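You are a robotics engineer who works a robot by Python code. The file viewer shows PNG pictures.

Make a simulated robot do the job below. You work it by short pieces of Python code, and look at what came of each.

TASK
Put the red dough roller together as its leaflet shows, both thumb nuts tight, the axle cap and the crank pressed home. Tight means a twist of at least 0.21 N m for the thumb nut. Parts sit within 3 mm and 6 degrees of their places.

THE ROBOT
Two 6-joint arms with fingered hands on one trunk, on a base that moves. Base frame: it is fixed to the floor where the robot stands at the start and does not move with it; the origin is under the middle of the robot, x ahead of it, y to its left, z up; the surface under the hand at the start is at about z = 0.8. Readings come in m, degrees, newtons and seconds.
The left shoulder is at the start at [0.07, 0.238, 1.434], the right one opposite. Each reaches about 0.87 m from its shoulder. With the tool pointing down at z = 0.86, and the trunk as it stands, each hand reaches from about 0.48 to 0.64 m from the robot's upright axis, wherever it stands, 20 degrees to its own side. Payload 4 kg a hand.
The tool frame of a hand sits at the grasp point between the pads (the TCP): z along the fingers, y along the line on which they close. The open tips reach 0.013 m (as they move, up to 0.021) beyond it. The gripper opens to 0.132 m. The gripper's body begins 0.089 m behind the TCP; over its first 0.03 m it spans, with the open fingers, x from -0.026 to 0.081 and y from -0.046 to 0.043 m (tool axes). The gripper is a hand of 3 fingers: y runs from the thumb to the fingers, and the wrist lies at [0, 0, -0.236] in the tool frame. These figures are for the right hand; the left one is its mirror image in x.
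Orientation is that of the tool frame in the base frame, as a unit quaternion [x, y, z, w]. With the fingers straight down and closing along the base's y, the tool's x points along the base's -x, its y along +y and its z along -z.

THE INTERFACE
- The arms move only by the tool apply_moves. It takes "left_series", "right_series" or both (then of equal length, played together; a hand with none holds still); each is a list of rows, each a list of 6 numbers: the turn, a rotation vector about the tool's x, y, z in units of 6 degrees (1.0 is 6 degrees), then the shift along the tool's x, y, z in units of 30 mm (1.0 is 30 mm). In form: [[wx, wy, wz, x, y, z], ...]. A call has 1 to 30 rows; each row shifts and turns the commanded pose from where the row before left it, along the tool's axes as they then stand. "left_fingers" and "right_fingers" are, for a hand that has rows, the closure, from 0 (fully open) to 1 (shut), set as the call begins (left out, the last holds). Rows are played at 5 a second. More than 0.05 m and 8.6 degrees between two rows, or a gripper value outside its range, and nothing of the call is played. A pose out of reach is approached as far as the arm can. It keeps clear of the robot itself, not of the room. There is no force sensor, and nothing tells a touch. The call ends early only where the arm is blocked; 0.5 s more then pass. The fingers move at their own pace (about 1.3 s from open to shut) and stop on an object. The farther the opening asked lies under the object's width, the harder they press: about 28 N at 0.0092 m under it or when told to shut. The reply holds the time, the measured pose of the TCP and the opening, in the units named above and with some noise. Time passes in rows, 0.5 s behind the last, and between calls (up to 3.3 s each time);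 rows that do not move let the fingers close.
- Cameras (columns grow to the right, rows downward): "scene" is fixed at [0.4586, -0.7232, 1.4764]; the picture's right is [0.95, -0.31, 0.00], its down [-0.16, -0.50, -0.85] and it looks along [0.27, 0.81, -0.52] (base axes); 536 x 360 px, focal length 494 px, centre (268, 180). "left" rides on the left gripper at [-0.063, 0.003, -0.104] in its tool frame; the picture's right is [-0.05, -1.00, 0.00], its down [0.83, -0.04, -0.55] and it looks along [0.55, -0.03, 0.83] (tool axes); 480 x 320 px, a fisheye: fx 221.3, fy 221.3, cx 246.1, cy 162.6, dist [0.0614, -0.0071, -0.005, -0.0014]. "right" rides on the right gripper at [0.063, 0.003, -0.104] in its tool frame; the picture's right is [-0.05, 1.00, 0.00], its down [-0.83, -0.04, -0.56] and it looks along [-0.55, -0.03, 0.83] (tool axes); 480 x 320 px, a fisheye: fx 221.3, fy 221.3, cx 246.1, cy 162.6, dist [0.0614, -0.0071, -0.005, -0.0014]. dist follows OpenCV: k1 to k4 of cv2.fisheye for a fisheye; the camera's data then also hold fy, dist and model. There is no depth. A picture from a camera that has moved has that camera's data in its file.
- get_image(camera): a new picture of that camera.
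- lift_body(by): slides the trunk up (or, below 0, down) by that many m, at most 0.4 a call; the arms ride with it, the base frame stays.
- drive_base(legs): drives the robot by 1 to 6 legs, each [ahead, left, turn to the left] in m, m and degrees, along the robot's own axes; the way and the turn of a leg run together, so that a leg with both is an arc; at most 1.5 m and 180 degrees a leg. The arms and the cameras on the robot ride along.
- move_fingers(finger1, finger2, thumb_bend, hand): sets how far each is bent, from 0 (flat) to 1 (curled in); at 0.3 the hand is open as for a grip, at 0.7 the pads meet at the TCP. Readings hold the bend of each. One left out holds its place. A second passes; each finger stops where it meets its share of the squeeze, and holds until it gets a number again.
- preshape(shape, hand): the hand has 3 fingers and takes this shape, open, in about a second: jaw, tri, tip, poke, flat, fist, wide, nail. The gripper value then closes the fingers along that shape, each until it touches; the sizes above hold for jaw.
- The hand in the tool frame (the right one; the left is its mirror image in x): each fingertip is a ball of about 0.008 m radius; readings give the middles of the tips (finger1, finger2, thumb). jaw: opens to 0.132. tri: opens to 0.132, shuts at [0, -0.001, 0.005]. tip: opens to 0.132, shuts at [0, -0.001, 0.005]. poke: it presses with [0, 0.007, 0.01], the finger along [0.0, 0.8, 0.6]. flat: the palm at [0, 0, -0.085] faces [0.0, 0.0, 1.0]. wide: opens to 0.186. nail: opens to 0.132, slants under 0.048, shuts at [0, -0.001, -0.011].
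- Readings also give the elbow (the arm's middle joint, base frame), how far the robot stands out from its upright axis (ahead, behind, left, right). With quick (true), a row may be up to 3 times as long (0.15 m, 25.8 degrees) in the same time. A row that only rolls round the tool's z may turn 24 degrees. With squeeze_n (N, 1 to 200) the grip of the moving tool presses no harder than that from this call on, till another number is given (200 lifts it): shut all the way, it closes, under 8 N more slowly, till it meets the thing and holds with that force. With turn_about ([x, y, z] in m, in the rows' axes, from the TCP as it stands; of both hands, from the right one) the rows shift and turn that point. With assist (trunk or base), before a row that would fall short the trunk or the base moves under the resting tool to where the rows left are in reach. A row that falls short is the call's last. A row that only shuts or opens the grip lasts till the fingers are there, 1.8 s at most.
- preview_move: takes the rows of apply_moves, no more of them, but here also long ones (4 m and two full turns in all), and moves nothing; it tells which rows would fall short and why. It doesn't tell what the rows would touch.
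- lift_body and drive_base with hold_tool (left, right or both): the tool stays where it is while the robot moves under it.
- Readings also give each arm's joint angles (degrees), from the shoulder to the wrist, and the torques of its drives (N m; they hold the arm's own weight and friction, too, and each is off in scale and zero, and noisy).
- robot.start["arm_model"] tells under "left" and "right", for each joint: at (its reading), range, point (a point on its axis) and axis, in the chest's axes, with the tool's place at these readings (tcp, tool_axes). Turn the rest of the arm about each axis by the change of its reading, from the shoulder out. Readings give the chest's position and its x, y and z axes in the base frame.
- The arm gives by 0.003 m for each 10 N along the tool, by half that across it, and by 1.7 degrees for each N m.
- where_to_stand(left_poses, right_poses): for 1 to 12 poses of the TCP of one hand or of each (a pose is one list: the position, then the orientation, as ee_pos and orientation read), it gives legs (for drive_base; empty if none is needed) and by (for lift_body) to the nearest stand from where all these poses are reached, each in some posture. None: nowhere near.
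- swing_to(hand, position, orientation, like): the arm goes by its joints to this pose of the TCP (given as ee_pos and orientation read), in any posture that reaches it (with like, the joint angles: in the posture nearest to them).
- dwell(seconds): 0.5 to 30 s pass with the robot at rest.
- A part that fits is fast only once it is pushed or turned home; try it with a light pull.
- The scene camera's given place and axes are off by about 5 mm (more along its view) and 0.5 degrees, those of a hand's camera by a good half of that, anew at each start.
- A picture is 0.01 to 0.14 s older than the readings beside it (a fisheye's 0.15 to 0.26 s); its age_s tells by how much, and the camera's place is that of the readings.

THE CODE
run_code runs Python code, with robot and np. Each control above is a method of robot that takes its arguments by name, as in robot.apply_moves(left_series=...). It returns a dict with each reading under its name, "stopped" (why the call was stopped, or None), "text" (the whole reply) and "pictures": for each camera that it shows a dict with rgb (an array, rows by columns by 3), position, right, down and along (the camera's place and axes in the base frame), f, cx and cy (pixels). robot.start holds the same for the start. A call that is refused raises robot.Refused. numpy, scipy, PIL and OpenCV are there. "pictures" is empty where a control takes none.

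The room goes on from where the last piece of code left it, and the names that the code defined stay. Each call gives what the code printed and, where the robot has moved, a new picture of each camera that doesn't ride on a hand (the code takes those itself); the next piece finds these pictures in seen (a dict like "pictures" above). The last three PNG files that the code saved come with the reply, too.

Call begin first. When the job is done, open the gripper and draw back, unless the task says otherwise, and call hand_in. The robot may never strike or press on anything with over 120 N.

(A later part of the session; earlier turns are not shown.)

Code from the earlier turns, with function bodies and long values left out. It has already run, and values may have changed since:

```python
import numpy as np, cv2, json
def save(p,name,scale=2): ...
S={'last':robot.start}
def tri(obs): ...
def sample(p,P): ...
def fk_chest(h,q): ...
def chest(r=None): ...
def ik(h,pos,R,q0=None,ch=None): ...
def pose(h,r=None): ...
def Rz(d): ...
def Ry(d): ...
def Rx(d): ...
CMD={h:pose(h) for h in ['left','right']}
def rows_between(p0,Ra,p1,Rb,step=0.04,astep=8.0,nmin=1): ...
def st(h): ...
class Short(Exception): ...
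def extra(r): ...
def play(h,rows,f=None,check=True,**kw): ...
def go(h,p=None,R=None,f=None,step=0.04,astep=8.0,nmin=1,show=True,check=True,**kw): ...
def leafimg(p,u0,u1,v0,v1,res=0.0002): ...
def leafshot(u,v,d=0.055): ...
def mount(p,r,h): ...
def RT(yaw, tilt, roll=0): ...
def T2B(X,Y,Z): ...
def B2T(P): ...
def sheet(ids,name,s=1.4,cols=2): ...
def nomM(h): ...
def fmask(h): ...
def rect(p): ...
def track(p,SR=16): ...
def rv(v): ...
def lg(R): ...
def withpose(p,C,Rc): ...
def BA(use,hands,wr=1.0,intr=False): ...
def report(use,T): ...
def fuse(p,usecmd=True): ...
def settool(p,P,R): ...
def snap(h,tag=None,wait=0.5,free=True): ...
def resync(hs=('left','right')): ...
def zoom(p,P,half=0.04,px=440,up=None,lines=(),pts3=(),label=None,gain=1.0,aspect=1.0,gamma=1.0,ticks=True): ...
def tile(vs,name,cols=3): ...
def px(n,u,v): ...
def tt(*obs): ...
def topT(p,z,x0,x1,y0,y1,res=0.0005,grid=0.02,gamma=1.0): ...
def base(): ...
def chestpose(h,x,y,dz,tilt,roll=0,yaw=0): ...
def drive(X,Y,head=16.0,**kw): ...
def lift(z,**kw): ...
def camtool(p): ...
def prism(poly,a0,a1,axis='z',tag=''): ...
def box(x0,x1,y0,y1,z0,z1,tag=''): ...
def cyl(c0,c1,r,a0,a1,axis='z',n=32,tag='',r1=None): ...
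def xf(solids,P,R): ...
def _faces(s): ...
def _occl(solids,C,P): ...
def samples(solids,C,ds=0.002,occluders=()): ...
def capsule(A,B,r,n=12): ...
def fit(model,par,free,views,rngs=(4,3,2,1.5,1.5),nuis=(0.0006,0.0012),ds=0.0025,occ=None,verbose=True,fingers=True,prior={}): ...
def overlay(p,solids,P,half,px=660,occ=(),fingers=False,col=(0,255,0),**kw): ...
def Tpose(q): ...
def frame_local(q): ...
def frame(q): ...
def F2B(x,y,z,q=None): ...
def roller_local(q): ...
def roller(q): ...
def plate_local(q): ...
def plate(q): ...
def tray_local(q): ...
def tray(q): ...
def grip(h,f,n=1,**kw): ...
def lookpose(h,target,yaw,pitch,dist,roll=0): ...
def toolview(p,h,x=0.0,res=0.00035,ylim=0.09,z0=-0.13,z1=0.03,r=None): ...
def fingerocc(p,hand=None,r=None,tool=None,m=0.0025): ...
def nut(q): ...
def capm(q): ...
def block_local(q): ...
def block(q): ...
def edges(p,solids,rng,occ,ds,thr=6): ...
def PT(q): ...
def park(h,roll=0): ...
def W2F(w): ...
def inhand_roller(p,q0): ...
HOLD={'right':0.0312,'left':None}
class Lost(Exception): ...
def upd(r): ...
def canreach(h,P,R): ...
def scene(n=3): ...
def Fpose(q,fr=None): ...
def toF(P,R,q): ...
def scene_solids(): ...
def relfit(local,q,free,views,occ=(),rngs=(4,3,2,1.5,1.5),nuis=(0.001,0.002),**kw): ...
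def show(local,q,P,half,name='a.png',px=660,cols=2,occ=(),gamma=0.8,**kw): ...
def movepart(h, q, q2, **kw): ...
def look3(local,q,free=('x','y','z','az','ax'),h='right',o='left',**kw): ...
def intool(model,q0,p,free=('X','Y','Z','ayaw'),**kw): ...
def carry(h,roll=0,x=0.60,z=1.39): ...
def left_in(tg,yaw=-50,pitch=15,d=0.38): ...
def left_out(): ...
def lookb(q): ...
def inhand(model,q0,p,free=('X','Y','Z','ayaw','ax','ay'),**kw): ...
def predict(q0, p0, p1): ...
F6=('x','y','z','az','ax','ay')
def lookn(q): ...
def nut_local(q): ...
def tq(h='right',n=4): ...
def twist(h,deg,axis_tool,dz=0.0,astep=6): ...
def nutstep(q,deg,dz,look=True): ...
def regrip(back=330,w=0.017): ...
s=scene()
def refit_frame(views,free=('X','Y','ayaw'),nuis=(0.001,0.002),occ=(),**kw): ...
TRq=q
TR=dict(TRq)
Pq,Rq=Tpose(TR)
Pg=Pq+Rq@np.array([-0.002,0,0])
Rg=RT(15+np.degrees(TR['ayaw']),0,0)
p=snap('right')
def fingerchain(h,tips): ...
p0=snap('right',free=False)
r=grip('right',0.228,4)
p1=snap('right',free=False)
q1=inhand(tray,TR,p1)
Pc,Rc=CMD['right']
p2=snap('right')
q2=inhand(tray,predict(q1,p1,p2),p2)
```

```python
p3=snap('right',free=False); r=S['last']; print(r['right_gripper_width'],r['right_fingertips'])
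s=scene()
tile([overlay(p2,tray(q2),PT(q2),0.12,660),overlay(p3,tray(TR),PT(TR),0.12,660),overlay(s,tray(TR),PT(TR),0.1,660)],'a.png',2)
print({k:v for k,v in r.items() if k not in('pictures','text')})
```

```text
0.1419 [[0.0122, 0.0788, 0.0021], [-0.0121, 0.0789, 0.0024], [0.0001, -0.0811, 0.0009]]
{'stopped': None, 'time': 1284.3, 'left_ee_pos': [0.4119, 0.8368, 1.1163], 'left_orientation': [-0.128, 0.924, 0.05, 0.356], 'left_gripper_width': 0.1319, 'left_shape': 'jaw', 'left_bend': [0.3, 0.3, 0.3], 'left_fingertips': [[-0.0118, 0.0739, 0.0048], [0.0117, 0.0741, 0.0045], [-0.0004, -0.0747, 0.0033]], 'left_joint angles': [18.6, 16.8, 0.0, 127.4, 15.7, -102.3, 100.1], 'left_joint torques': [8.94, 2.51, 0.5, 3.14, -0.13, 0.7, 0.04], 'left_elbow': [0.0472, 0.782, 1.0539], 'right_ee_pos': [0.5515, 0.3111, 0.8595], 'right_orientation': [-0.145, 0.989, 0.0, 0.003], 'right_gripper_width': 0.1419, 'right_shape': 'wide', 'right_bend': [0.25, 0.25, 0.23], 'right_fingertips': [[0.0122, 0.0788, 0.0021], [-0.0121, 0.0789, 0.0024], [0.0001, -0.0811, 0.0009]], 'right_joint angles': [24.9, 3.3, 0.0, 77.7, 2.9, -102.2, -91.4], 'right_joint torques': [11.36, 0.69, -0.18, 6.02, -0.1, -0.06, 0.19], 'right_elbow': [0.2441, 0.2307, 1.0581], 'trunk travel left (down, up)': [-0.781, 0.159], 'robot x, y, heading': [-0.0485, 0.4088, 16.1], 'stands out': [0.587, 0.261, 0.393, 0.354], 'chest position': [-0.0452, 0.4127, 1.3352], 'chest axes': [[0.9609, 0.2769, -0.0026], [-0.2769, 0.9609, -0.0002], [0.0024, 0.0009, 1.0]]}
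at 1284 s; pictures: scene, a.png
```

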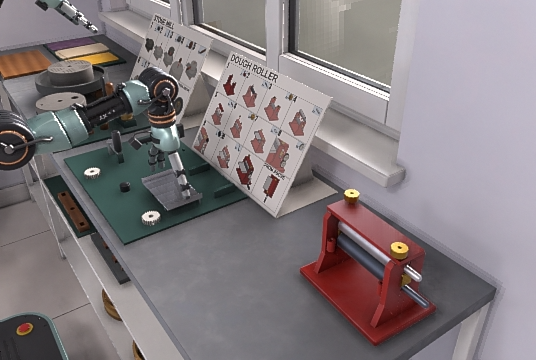

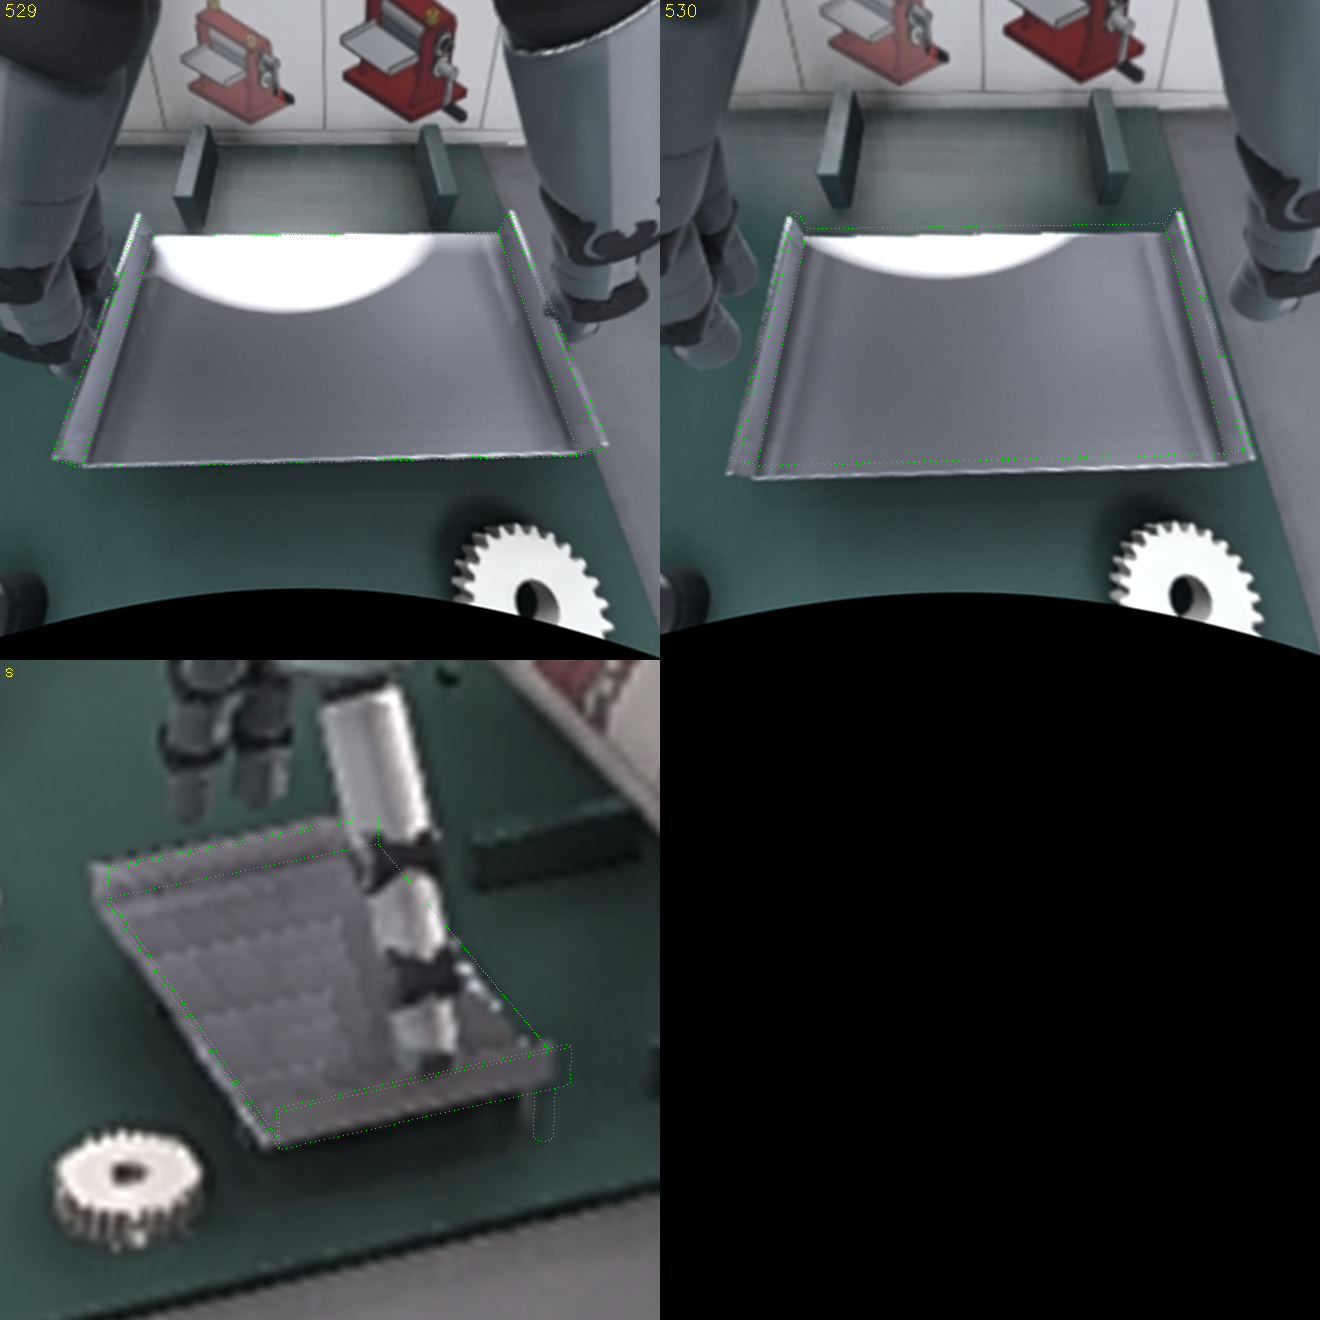

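```python
def rect(p,x,y0,y1,z0,z1,res=0.0002,gamma=0.8):
    P,R=p['tool']; yy,zz=np.meshgrid(np.arange(y0,y1,res),np.arange(z0,z1,res))
    W=P+np.stack([np.full_like(yy,x),yy,zz],-1)@R.T
    im=sample(p,W); im=np.ascontiguousarray(np.clip(255*(im/255.)**gamma,0,255).astype(np.uint8))
    for y in np.arange(np.ceil(y0*100)/100,y1,0.01):
        for z in np.arange(np.ceil(z0*100)/100,z1,0.01): cv2.circle(im,(int((y-y0)/res),int((z-z0)/res)),1,(0,255,0),-1)
        cv2.putText(im,'%d'%round(y*1000),(int((y-y0)/res)-10,12),0,0.4,(255,255,0),1)
    for z in np.arange(np.ceil(z0*100)/100,z1,0.01): cv2.putText(im,'%d'%round(z*1000),(2,int((z-z0)/res)+4),0,0.4,(255,255,0),1)
    return dict(rgb=im)
tile([rect(p3,0,-0.115,-0.03,-0.08,0.02,0.00015),rect(p3,0.012,0.03,0.115,-0.08,0.02,0.00015),rect(p2,0,-0.115,-0.03,-0.08,0.02,0.00015),rect(p2,0.012,0.03,0.115,-0.08,0.02,0.00015)],'a.png',2)
for p in (p0,p1,p2,p3): print(p['r']['right_joint torques'],p['r']['right_bend'])
```

```text
[11.74, 0.58, 0.11, 6.16, -0.09, -0.05, 0.21] [0.18, 0.19, 0.1]
[10.65, 0.78, 0.0, 5.93, 0.09, -0.06, 0.23] [0.24, 0.25, 0.22]
[13.19, 1.09, -0.06, 6.29, -0.13, -0.01, 0.21] [0.24, 0.24, 0.21]
[11.36, 0.69, -0.18, 6.02, -0.1, -0.06, 0.19] [0.25, 0.25, 0.23]
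at 1284 s; pictures: a.png
```

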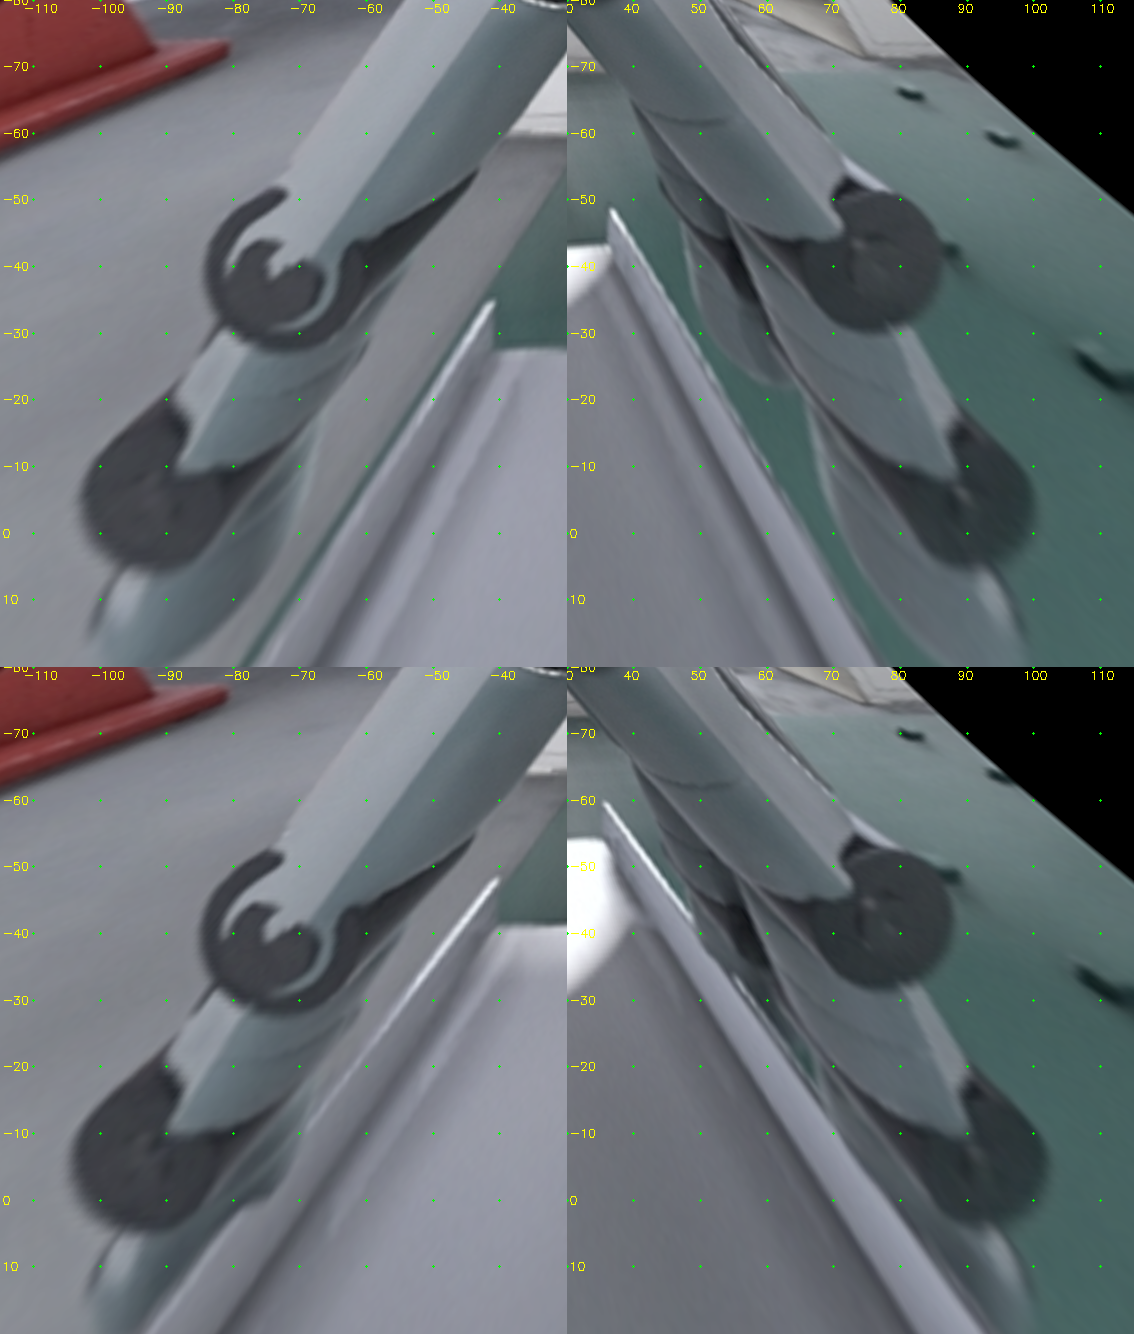

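```python
grip('right',0.08,3); resync(['right'])
p=snap('right')
q=fit(tray,dict(TR,X=TR['X']-0.003,Y=TR['Y']+0.0005),['X','Y','ayaw'],[p],rngs=(6,4,3,2,1.5),nuis=(1e-5,1e-5))
Pq,Rq=Tpose(q); Pg=Pq+Rq@np.array([0.0,0,0]); Rg=RT(15+np.degrees(q['ayaw']),0,0)
go('right',Pg+[0,0,0.015],Rg,step=0.01); p=snap('right'); q=inhand(tray,q,p,free=('X','Y','ayaw'))
go('right',Pg+[0,0,0.0052],Rg,step=0.005); p=snap('right'); q=inhand(tray,q,p,free=('X','Y','ayaw')); q=inhand(tray,q,p)
tile([overlay(p,tray(q),PT(q),0.12,660)],'a.png',1)
```

```text
X=611.88(0.05) Y=158.03(0.06) ayaw=1.60(0.05)
n [415] med|r| [0.32] nuis mm [[0.0, 0.0, -0.0]]
right t=1286.8 pos [0.5506 0.3109 0.8464] err mm [ 0.5 -0.1  0.8] rot err [0.1  0.13 0.08] w 0.1713 q [24.7, 3.3, 0.0, 75.4, 3.2, -100.3, -91.5]
in tool [-0.  -0.  15.4] angles [1.55 0.   0.  ] w 0.1713 [[0.0124, 0.0926, -0.0065], [-0.0118, 0.0938, -0.0084], [-0.0006, -0.0946, -0.0088]]
right t=1288.1 pos [0.5519 0.3102 0.8345] err mm [ 1.8 -0.8 -1.3] rot err [0.21 0.15 0.08] w 0.1713 q [24.6, 3.3, 0.0, 73.6, 3.2, -98.3, -91.5]
in tool [0.3 0.3 4.4] angles [1.51 0.   0.  ] w 0.1713 [[0.0124, 0.0926, -0.0065], [-0.0118, 0.0938, -0.0084], [-0.0006, -0.0946, -0.0088]]
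in tool [0.4 0.7 4. ] angles [ 1.41 -0.14  0.74] w 0.1713 [[0.0124, 0.0926, -0.0065], [-0.0118, 0.0938, -0.0084], [-0.0006, -0.0946, -0.0088]]
at 1289 s; pictures: scene, a.png
```

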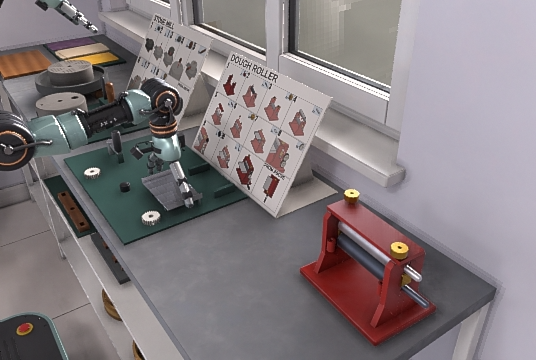

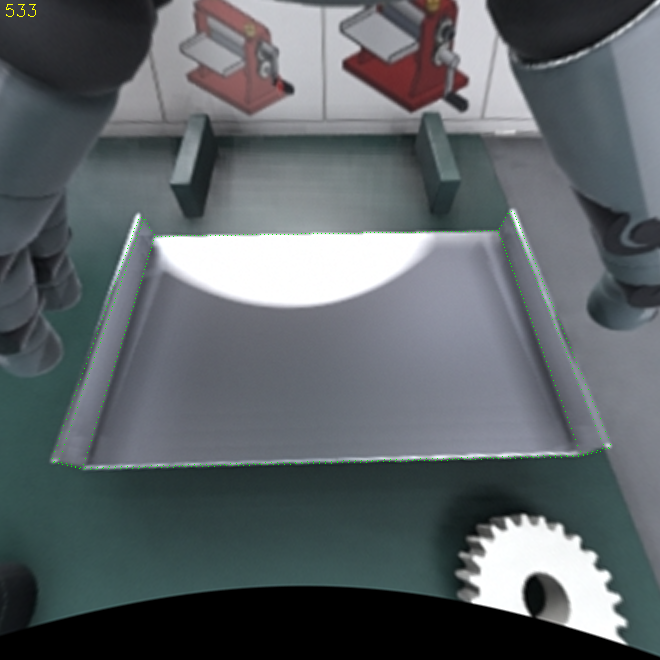

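```python
r=grip('right',0.15,2)
r=grip('right',0.268,5); print(r['right_gripper_width'],r['right_fingertips'])
p1=snap('right',free=False); q1=inhand(tray,q,p1)
resync(['right']); Pc,Rc=CMD['right']; go('right',Pc+[0,0,0.005],step=0.0025)
ps=[p1]; qs=[q1]
for i in range(8):
    p=snap('right',wait=1.0); qs.append(inhand(tray,predict(qs[-1],ps[-1],p),p)); ps.append(p); print('   Z',round(qs[-1]['Z'],4))
tile([overlay(ps[i],tray(qs[i]),PT(qs[i]),0.12,660) for i in (0,-1)],'a.png',2)
```

```text
0.1459 [[0.0111, 0.0811, 0.0013], [-0.0124, 0.0812, 0.0014], [-0.0004, -0.0797, -0.0005]]
in tool [0.4 0.6 5.2] angles [1.65 0.02 0.52] w 0.1454 [[0.0111, 0.0811, 0.0013], [-0.0124, 0.0812, 0.0014], [-0.0004, -0.0797, -0.0005]]
right t=1292.4 pos [0.5497 0.3104 0.8386] err mm [-2.  -1.4 -2. ] rot err [ 0.1   0.13 -0.  ] w 0.1452 q [24.4, 3.3, 0.0, 74.6, 3.2, -99.2, -91.5]
in tool [0.4 0.6 5.6] angles [1.68 0.3  0.54] w 0.1452 [[0.0111, 0.0811, 0.0013], [-0.0124, 0.0812, 0.0014], [-0.0004, -0.0797, -0.0005]]
   Z 0.8336
in tool [0.4 0.6 5.5] angles [1.67 0.34 0.54] w 0.1446 [[0.0121, 0.0805, 0.0015], [-0.0122, 0.0803, 0.001], [-0.0004, -0.0797, -0.0005]]
   Z 0.8336
in tool [0.8 0.8 5.1] angles [1.7  0.16 1.74] w 0.1447 [[0.0121, 0.0805, 0.0015], [-0.0122, 0.0803, 0.001], [-0.0007, -0.081, -0.0001]]
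   Z 0.8341
in tool [0.9 0.7 5. ] angles [1.77 0.22 1.78] w 0.1447 [[0.0121, 0.0805, 0.0015], [-0.0122, 0.0803, 0.001], [-0.0007, -0.081, -0.0001]]
   Z 0.8341
in tool [0.9 0.7 5. ] angles [1.81 0.28 1.77] w 0.1447 [[0.0121, 0.0805, 0.0015], [-0.0122, 0.0803, 0.001], [-0.0007, -0.081, -0.0001]]
   Z 0.8341
in tool [0.9 0.7 5. ] angles [1.81 0.28 1.78] w 0.1447 [[0.0121, 0.0805, 0.0015], [-0.0122, 0.0803, 0.001], [-0.0007, -0.081, -0.0001]]
   Z 0.8341
in tool [0.9 0.7 5. ] angles [1.78 0.25 1.76] w 0.1447 [[0.0121, 0.0805, 0.0015], [-0.0122, 0.0803, 0.001], [-0.0007, -0.081, -0.0001]]
   Z 0.8341
in tool [0.9 0.6 5. ] angles [1.79 0.35 1.7 ] w 0.1447 [[0.0121, 0.0805, 0.0015], [-0.0122, 0.0803, 0.001], [-0.0007, -0.081, -0.0001]]
   Z 0.8342
at 1300 s; pictures: scene, a.png
```

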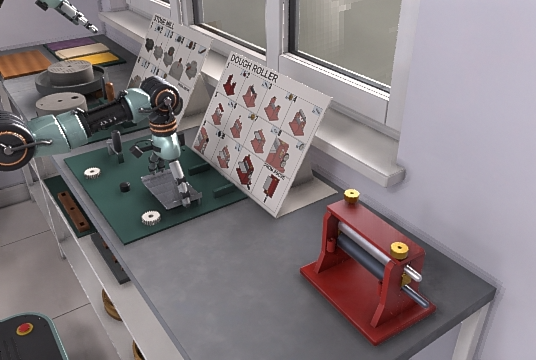

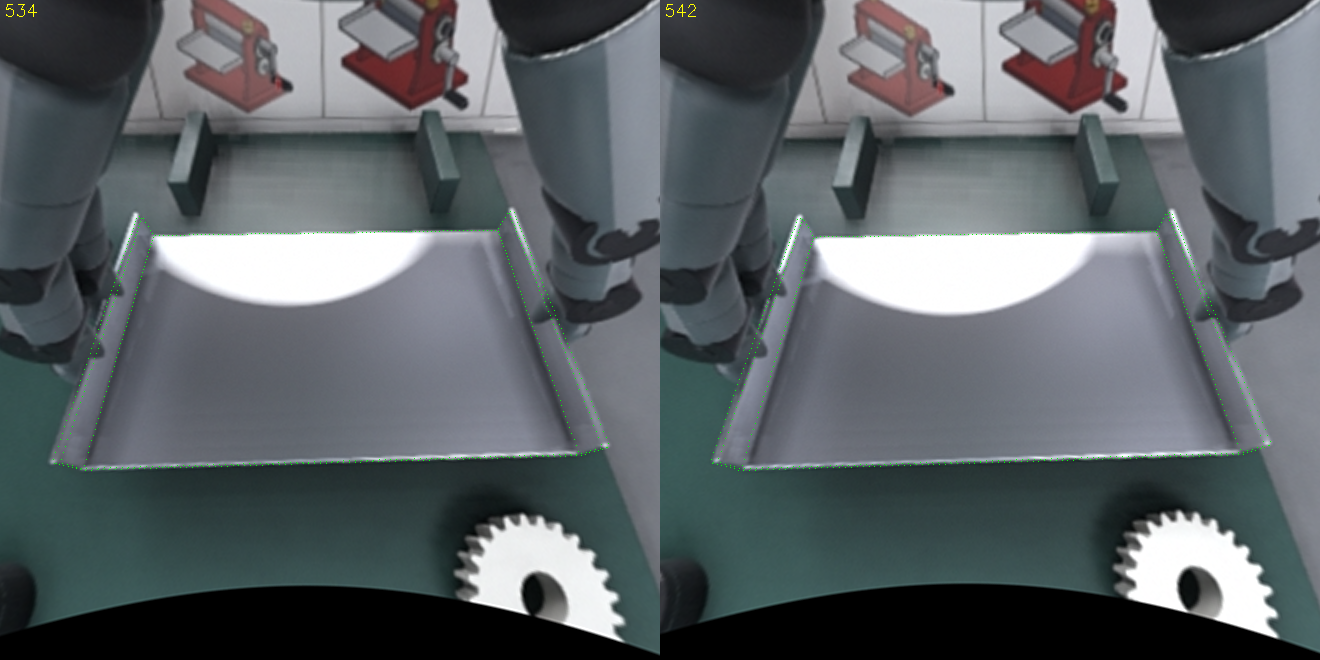

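```python
HOLD['right']=0.1445
Pc,Rc=CMD['right']; go('right',Pc+[0,0,0.006],step=0.003,show=False)
Pc,Rc=CMD['right']
for d in (T2B(0,0.012,0),T2B(0,-0.012,0),T2B(0.008,0,0),np.zeros(3)): go('right',Pc+d,step=0.024,show=False)
for i in range(3):
    p=snap('right',wait=2.0); qs.append(inhand(tray,predict(qs[-1],ps[-1],p),p)); ps.append(p); print('   Z',round(qs[-1]['Z'],4))
```

```text
in tool [0.9 0.7 5. ] angles [1.66 0.25 1.83] w 0.1447 [[0.0121, 0.0805, 0.0015], [-0.0122, 0.0803, 0.001], [-0.0007, -0.081, -0.0001]]
   Z 0.841
in tool [0.9 0.7 5. ] angles [1.73 0.26 1.88] w 0.1447 [[0.0121, 0.0805, 0.0015], [-0.0122, 0.0803, 0.001], [-0.0007, -0.081, -0.0001]]
   Z 0.841
in tool [0.8 0.7 5.1] angles [1.73 0.31 1.73] w 0.1447 [[0.0121, 0.0805, 0.0015], [-0.0122, 0.0803, 0.001], [-0.0007, -0.081, -0.0001]]
   Z 0.8409
at 1311 s; pictures: scene
```

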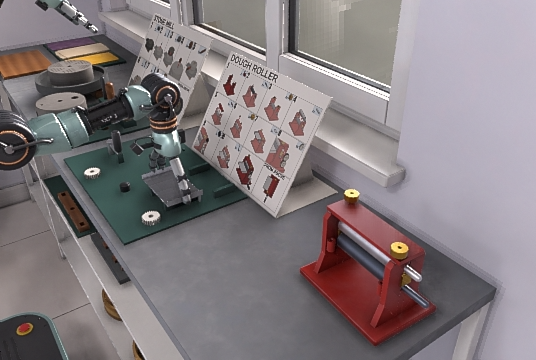

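```python
lift(1.365)
p=snap('right'); qs.append(inhand(tray,predict(qs[-1],ps[-1],p),p)); ps.append(p); print(qs[-1]['Z'])
drive(0.059,-0.09,16)
p=snap('right'); qs.append(inhand(tray,predict(qs[-1],ps[-1],p),p)); ps.append(p); print(qs[-1])
save(p,'a.png',2.5)
```

```text
[] [-0.0459, 0.412, 1.3626]
in tool [0.8 0.4 5. ] angles [1.75 0.18 1.42] w 0.1444 [[0.0122, 0.0803, 0.0005], [-0.0119, 0.0802, 0.0021], [-0.0007, -0.081, -0.0001]]
0.8709019364512175
[]
base T [ 0.0571 -0.0897  0.    ] 15.4 stands [0.588, 0.26, 0.393, 0.355] t 1315.6
in tool [ 0.7 -0.1  5.6] angles [ 0.99 -0.11  1.85] w 0.1455 [[0.0122, 0.0803, 0.0005], [-0.0115, 0.0802, 0.0011], [-0.0007, -0.081, -0.0001]]
{'ax': np.float64(-0.0019191447790581372), 'ay': np.float64(0.03222000443936162), 'X': np.float64(0.608397297978063), 'Y': np.float64(-0.34611557982044056), 'Z': np.float64(0.8688479893049378), 'ayaw': np.float64(0.01734643450279079), 'w': np.float64(0.04553566337676477), 'L': np.float64(0.0744076960241261), 't': 0.003, 'h': 0.013, 'tw': 0.002, 'px': 0.04, 'py': 0.069, 'pr': 0.003, 'pl': 0.02}
at 1316 s; pictures: scene, a.png
```

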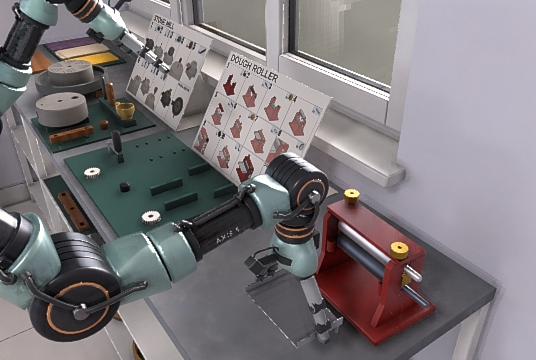

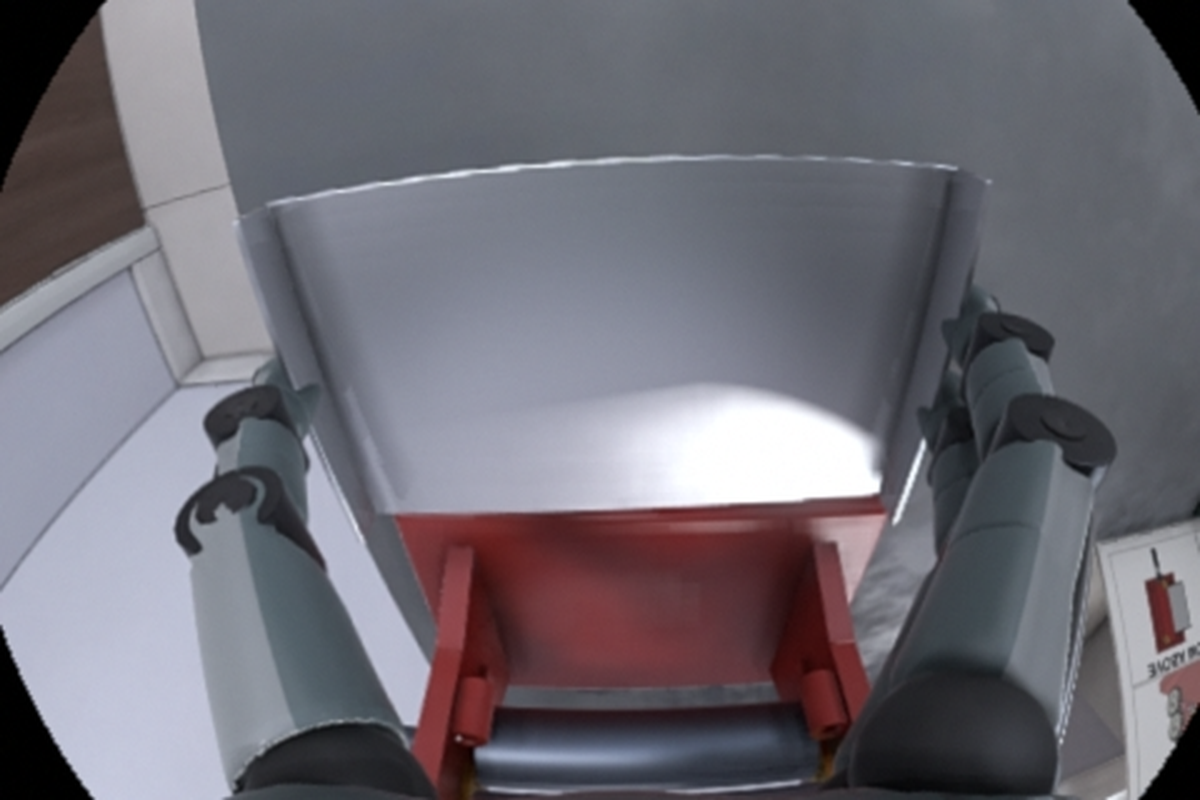

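```python
def chk(w=0.5):
    p=snap('right',wait=w); qs.append(inhand(tray,predict(qs[-1],ps[-1],p),p)); ps.append(p); q=qs[-1]; print('   T',np.round([q['X'],q['Y'],q['Z']],4)); return p
lift(1.40); chk()
r=upd(robot.drive_base(legs=[[0.055,0,0]])); resync(); print(B2T(base()[0]),base()[1]); p=chk()
for yaw,pitch,d,roll in ((-50,5,0.33,0),(-50,0,0.33,0),(-60,0,0.33,0),(-50,0,0.30,0),(-40,0,0.3,0),(-45,10,0.33,0)):
    P,R=lookpose('left',T2B(0.70,-0.31,0.91),yaw,pitch,d,roll); print(yaw,pitch,d,np.round(B2T(P),3),np.round(B2T(P-R[:,2]*0.236),3),canreach('left',P,R))
```

```text
[] [0.0832, -0.0688, 1.3989]
in tool [0.4 0.2 5.6] angles [0.99 0.12 1.57] w 0.1452 [[0.0122, 0.0803, 0.0005], [-0.0115, 0.0802, 0.0011], [0.0, -0.0801, 0.0009]]
   T [ 0.6085 -0.3457  0.9083]
[ 0.1141 -0.0911  0.    ] 15.5
in tool [0.5 0.  5.6] angles [1.06 0.23 1.49] w 0.1452 [[0.0122, 0.0803, 0.0005], [-0.0115, 0.0802, 0.0011], [0.0, -0.0801, 0.0009]]
   T [ 0.6644 -0.3453  0.9083]
-50 5 0.33 [ 0.61  -0.115  0.936] [0.523 0.073 0.822] left hand would fall short: row 9 (row 9: the arm is stretched; short by 0.024 m and 5.0 degrees; the last pose is in reach with the trunk moved by -0.1 m; with assist the robot looks for a place from
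-50 0 0.33 [ 0.609 -0.114  0.917] [0.527 0.064 0.785] left hand would fall short: row 9 (row 9: the arm is stretched; short by 0.046 m and 12.0 degrees; the last pose is in reach with the trunk moved by -0.15 m; with assist the robot looks for a place fr
-60 0 0.33 [ 0.645 -0.101  0.917] [0.595 0.089 0.785] left hand would fall short: row 8, 9 (row 8: the arm is stretched; short by 0.02 m and 5.0 degrees; the last pose is in reach with the trunk moved by -0.2 m; with assist the robot looks for a place fr
-50 0 0.3 [ 0.622 -0.141  0.917] [0.54  0.037 0.785] left hand would fall short: row 8, 9 (row 8: the arm is stretched; short by 0.006 m and 1.0 degrees; the last pose is in reach with the trunk moved by -0.1 m; with assist the robot looks for a place f
-40 0 0.3 [ 0.594 -0.157  0.917] [0.482 0.004 0.785] left hand would fall short: row 8, 9 (row 8: the arm would meet the robot's body; short by 0.038 m and 8.0 degrees; no clear posture reaches the last pose from here; it does with the base 0.0 m ahead 
-45 10 0.33 [ 0.595 -0.126  0.954] [0.488 0.061 0.859] every row is in reach
at 1320 s; pictures: scene
```

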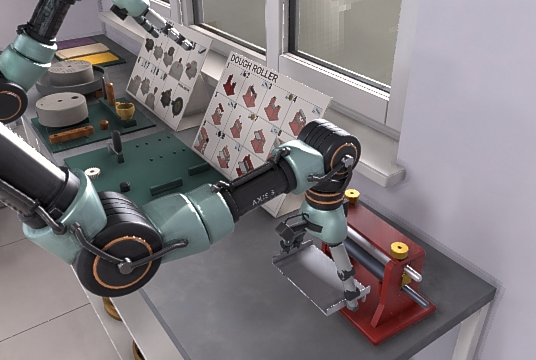

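```python
left_in(T2B(0.71,-0.30,0.905),yaw=-52,pitch=13,d=0.33)
a=chk(); b=snap('left'); s=scene(); q=qs[-1]
Pq,Rq=Tpose(q)
tile([overlay(b,tray(q)+scene_solids(),Pq+Rq@np.array([0.04,0.04,0]),0.07,660,gamma=0.7),overlay(s,tray(q)+scene_solids(),Pq+Rq@np.array([0.04,-0.05,0]),0.07,660,gamma=0.7),zoom(b,Pq+Rq@np.array([0.04,0.069,-0.005]),0.03,660,gamma=0.7),zoom(s,Pq+Rq@np.array([0.04,-0.069,-0.005]),0.03,660,gamma=0.7)],'a.png',2)
save(b,'b.png',2)
```

```text
left t=1324.1 pos [0.6353 0.059  0.9597] err mm [ 0.  -0.4 -0.6] rot err [-0.   -0.25  0.32] w 0.1319 q [23.7, -5.3, 0.0, 21.6, 118.5, -85.7, -55.1]
in tool [0.5 0.1 5.6] angles [1.13 0.29 1.47] w 0.1451 [[0.0122, 0.0803, 0.0005], [-0.0115, 0.0802, 0.0011], [0.0006, -0.0795, 0.0001]]
   T [ 0.6639 -0.3449  0.9078]
at 1325 s; pictures: scene, a.png, b.png
```

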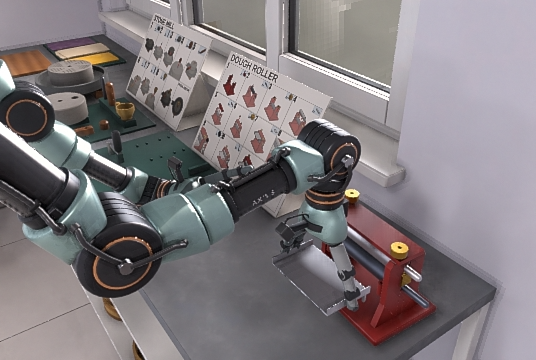

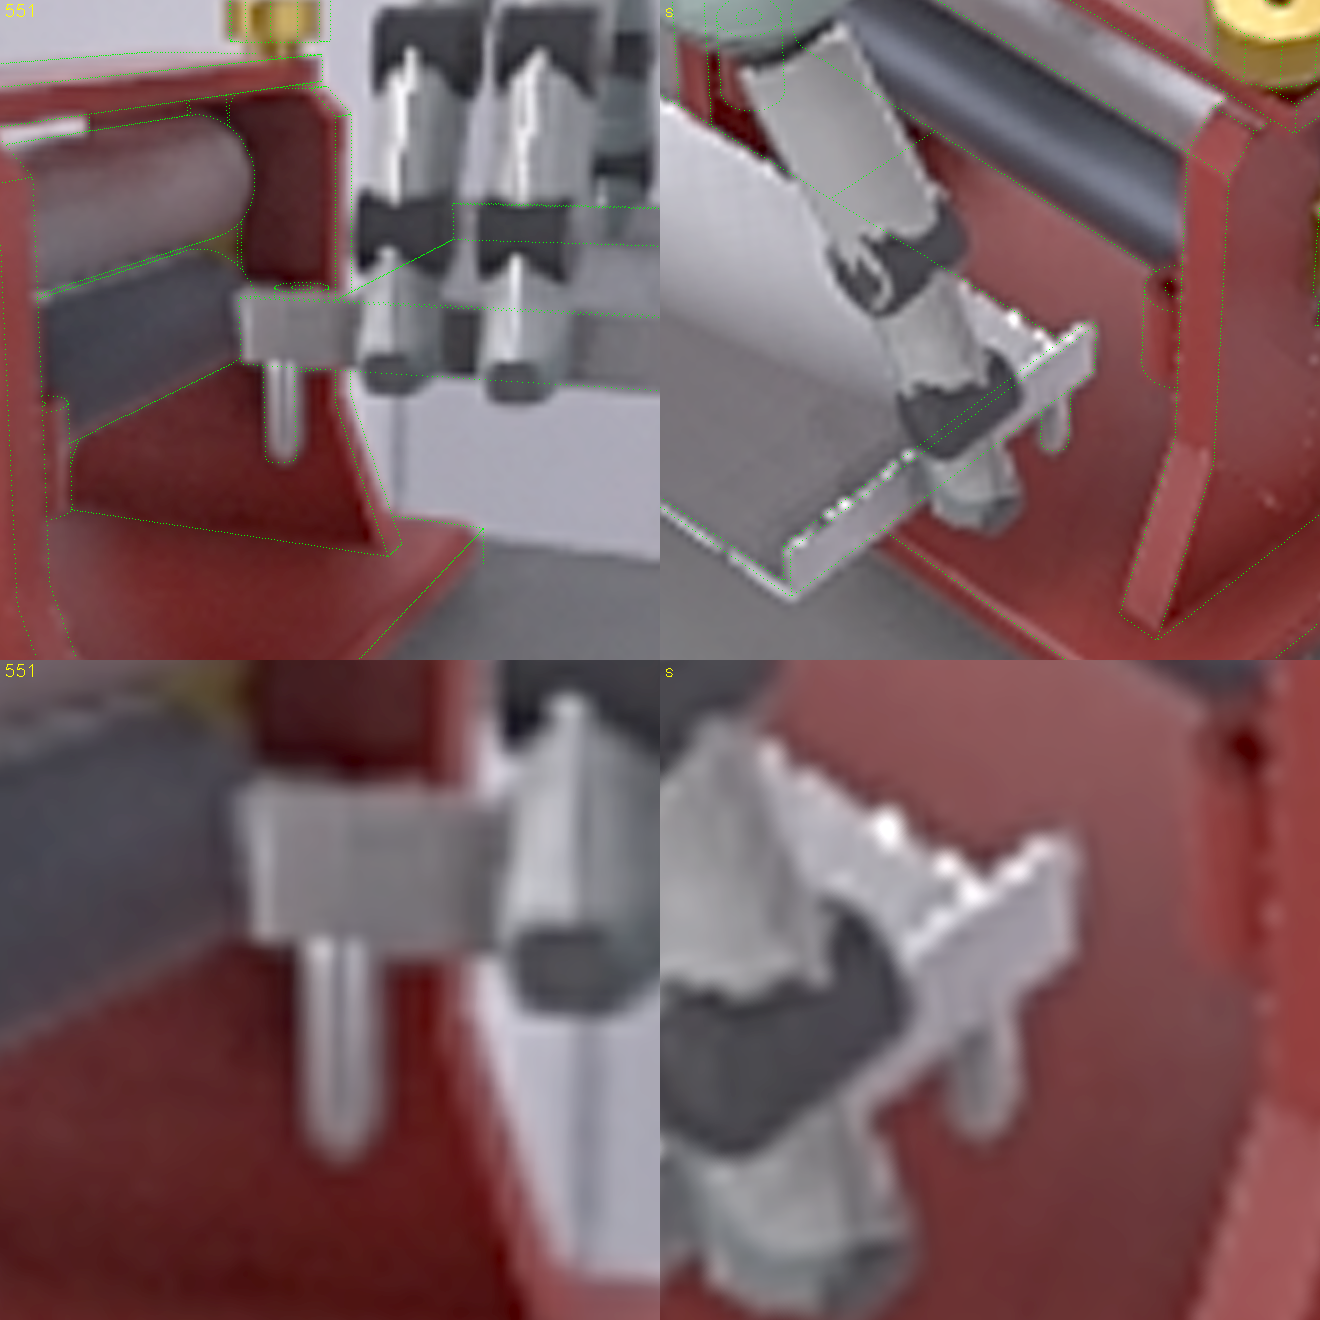

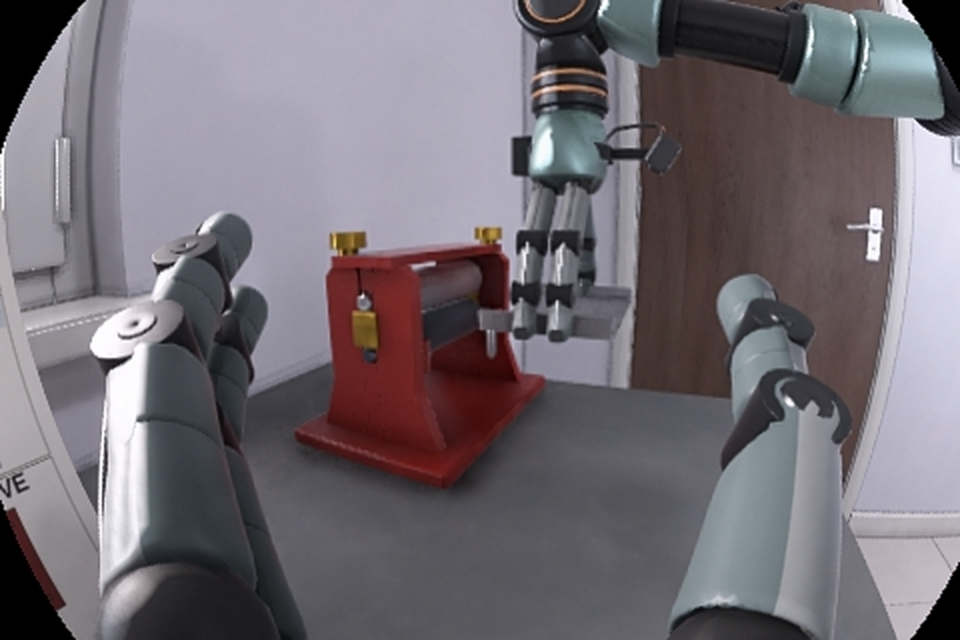

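```python
tq_=toF(*Tpose(qs[-1]),qs[-1])
t1=look3(tray_local,tq_,free=F6+('px','py','pl','h') if isinstance(F6,tuple) else list(F6)+['px','py','pl','h'],prior={'px':0.001,'py':0.0005,'pl':0.001,'h':0.001})
t2=movepart('right',t1,dict(t1,x=-0.105,y=0,z=0.919,az=0,ax=0,ay=0),step=0.008)
t2=look3(tray_local,t2,free=F6)
show(tray_local,t2,F2B(-0.05,0,0.905),0.10,occ=S['fo'])
```

```text
w 0.1451 lag mm (base) [-0.8  0.4 -0.3]
x=-122.79(0.12) y=-10.07(0.14) z=907.14(0.15) az=2.36(0.07) ax=0.27(0.09) ay=1.10(0.11) px=39.59(0.38) py=68.83(0.41) pl=18.84(0.48) h=14.60(0.14)
n [831, 1566, 1452] med|r| [0.27, 0.28, 0.28] nuis mm [[0.0, -1.3, -0.1], [-1.1, 1.4, 0.5], [-0.8, -1.4, 1.2]]
right t=1326.8 pos [ 0.7466 -0.1474  0.9244] err mm [ 0.   0.2 -1.3] rot err [ 0.03 -0.02 -0.04] w 0.1451 q [27.6, 2.0, 0.0, 74.0, 1.8, -100.7, -88.8]
w 0.1451 lag mm (base) [-1.  -0.1 -1.6]
x=-105.39(0.13) y=0.34(0.14) z=918.69(0.12) az=-0.15(0.08) ax=0.11(0.08) ay=-0.02(0.11)
n [720, 1320, 1385] med|r| [0.28, 0.3, 0.29] nuis mm [[-0.4, -0.4, 0.7], [-1.4, 1.3, 0.8], [-0.7, -1.5, 1.1]]
at 1327 s; pictures: scene, a.png
```

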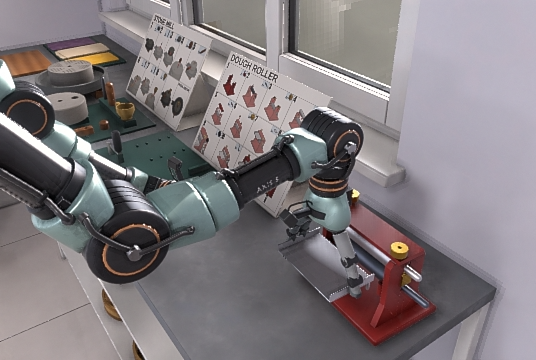

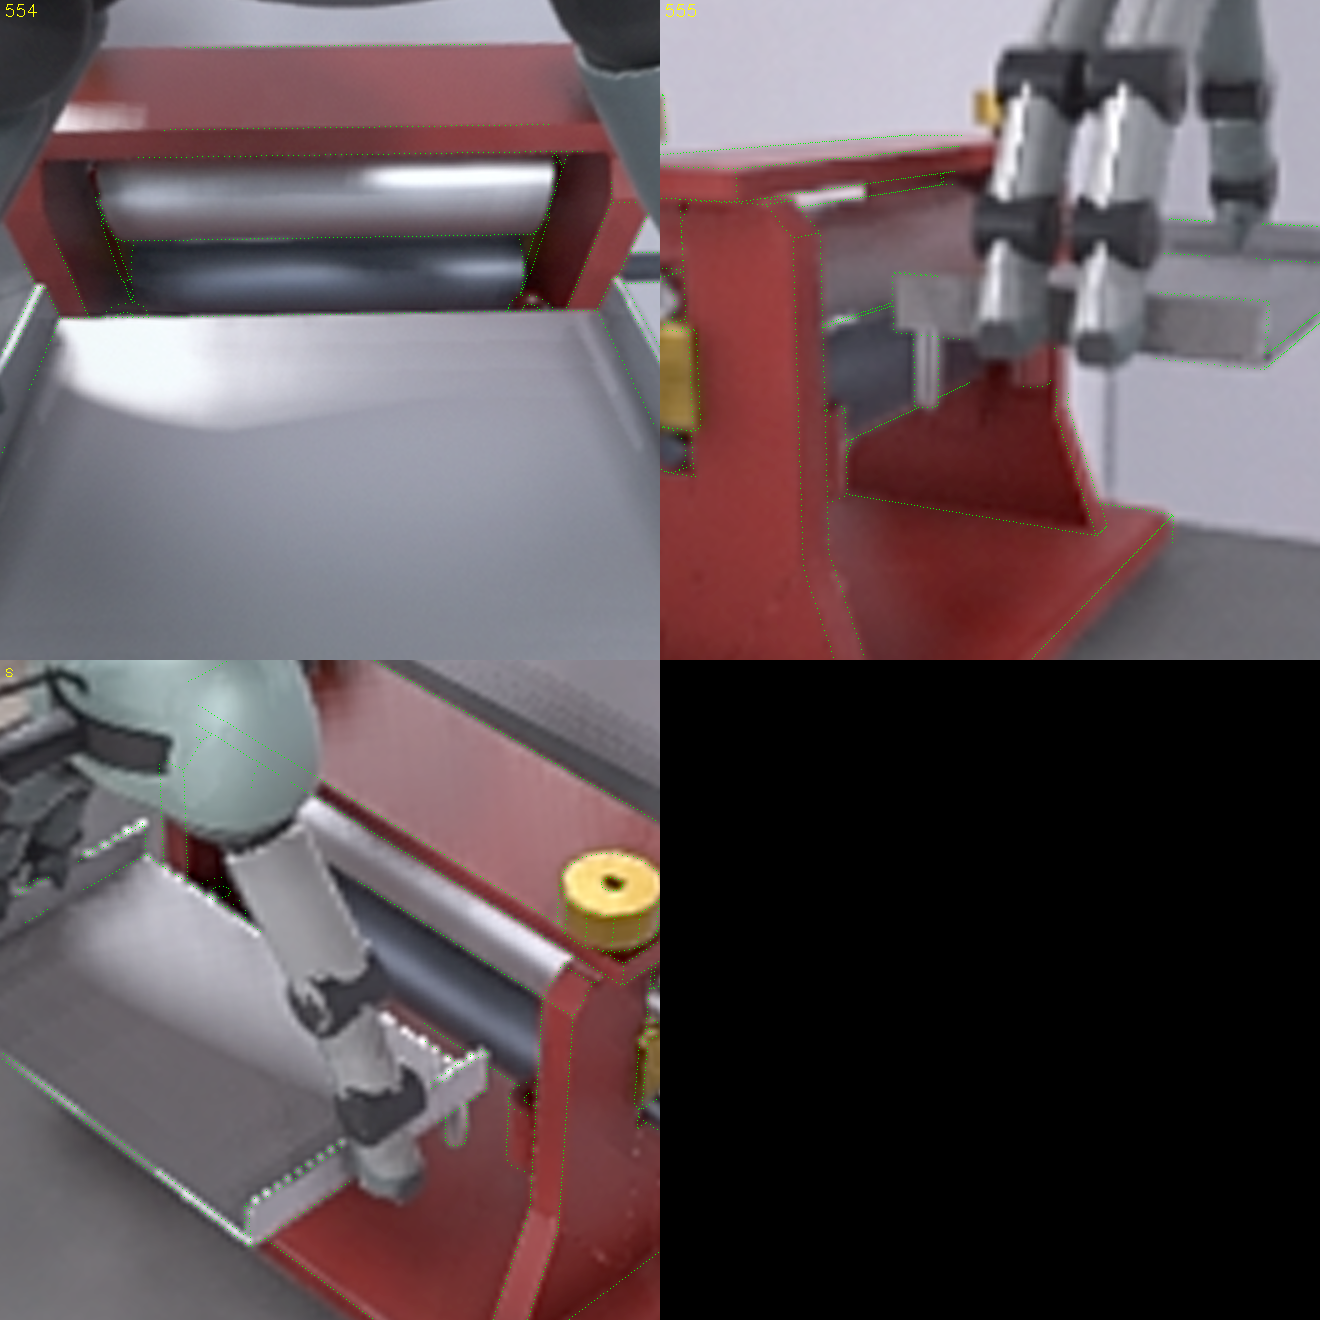

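```python
XT=-0.0325-t2['px']
t3=movepart('right',t2,dict(t2,x=-0.089,y=0,z=0.9175,az=0,ax=0,ay=0),step=0.006)
t3=look3(tray_local,t3,free=F6)
t4=movepart('right',t3,dict(t3,x=XT,y=0,z=0.9170,az=0,ax=0,ay=0),step=0.005)
t4=look3(tray_local,t4,free=F6)
show(tray_local,t4,F2B(-0.04,0,0.905),0.10,occ=S['fo'])
fv=S['fitviews']; sol=scene_solids()+xf(tray_local(t4),*Fpose(t4))
tile([zoom(fv[1],F2B(-0.0325,0.0689,0.897),0.025,600,gamma=0.7),zoom(fv[1],F2B(-0.0325,-0.0689,0.897),0.025,600,gamma=0.7),zoom(fv[2],F2B(-0.0325,-0.0689,0.897),0.025,600,gamma=0.7),overlay(fv[1],sol,F2B(-0.0325,0.0689,0.897),0.025,600,gamma=0.7),overlay(fv[1],sol,F2B(-0.0325,-0.0689,0.897),0.025,600,gamma=0.7),overlay(fv[2],sol,F2B(-0.0325,-0.0689,0.897),0.025,600,gamma=0.7)],'b.png',3)
```

```text
right t=1328.3 pos [ 0.7632 -0.1438  0.9236] err mm [ 0.6  0.1 -0.9] rot err [ 0.25  0.01 -0.19] w 0.1451 q [31.2, 2.0, 0.0, 68.1, 1.8, -98.4, -89.0]
w 0.1451 lag mm (base) [-0.  -0.2 -0.9]
x=-87.63(0.12) y=-0.52(0.14) z=917.41(0.11) az=-0.11(0.07) ax=0.13(0.08) ay=0.03(0.11)
n [678, 1248, 1346] med|r| [0.28, 0.32, 0.27] nuis mm [[0.1, -0.6, -0.1], [-1.2, 1.3, 0.8], [-0.8, -1.3, 0.8]]
right t=1330.2 pos [ 0.7779 -0.141   0.9245] err mm [ 0.4 -1.3  0.4] rot err [ 0.18 -0.3   0.29] w 0.1451 q [34.3, 1.7, 0.0, 63.2, 1.2, -96.3, -89.5]
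w 0.1451 lag mm (base) [-0.1 -0.4  0.6]
x=-71.55(0.13) y=1.01(0.14) z=917.95(0.12) az=0.30(0.08) ax=-0.30(0.09) ay=-0.33(0.11)
n [610, 1198, 1282] med|r| [0.24, 0.31, 0.25] nuis mm [[0.4, 0.7, -0.5], [-1.4, 1.3, 0.7], [-0.7, -1.2, 0.6]]
at 1331 s; pictures: scene, a.png, b.png
```

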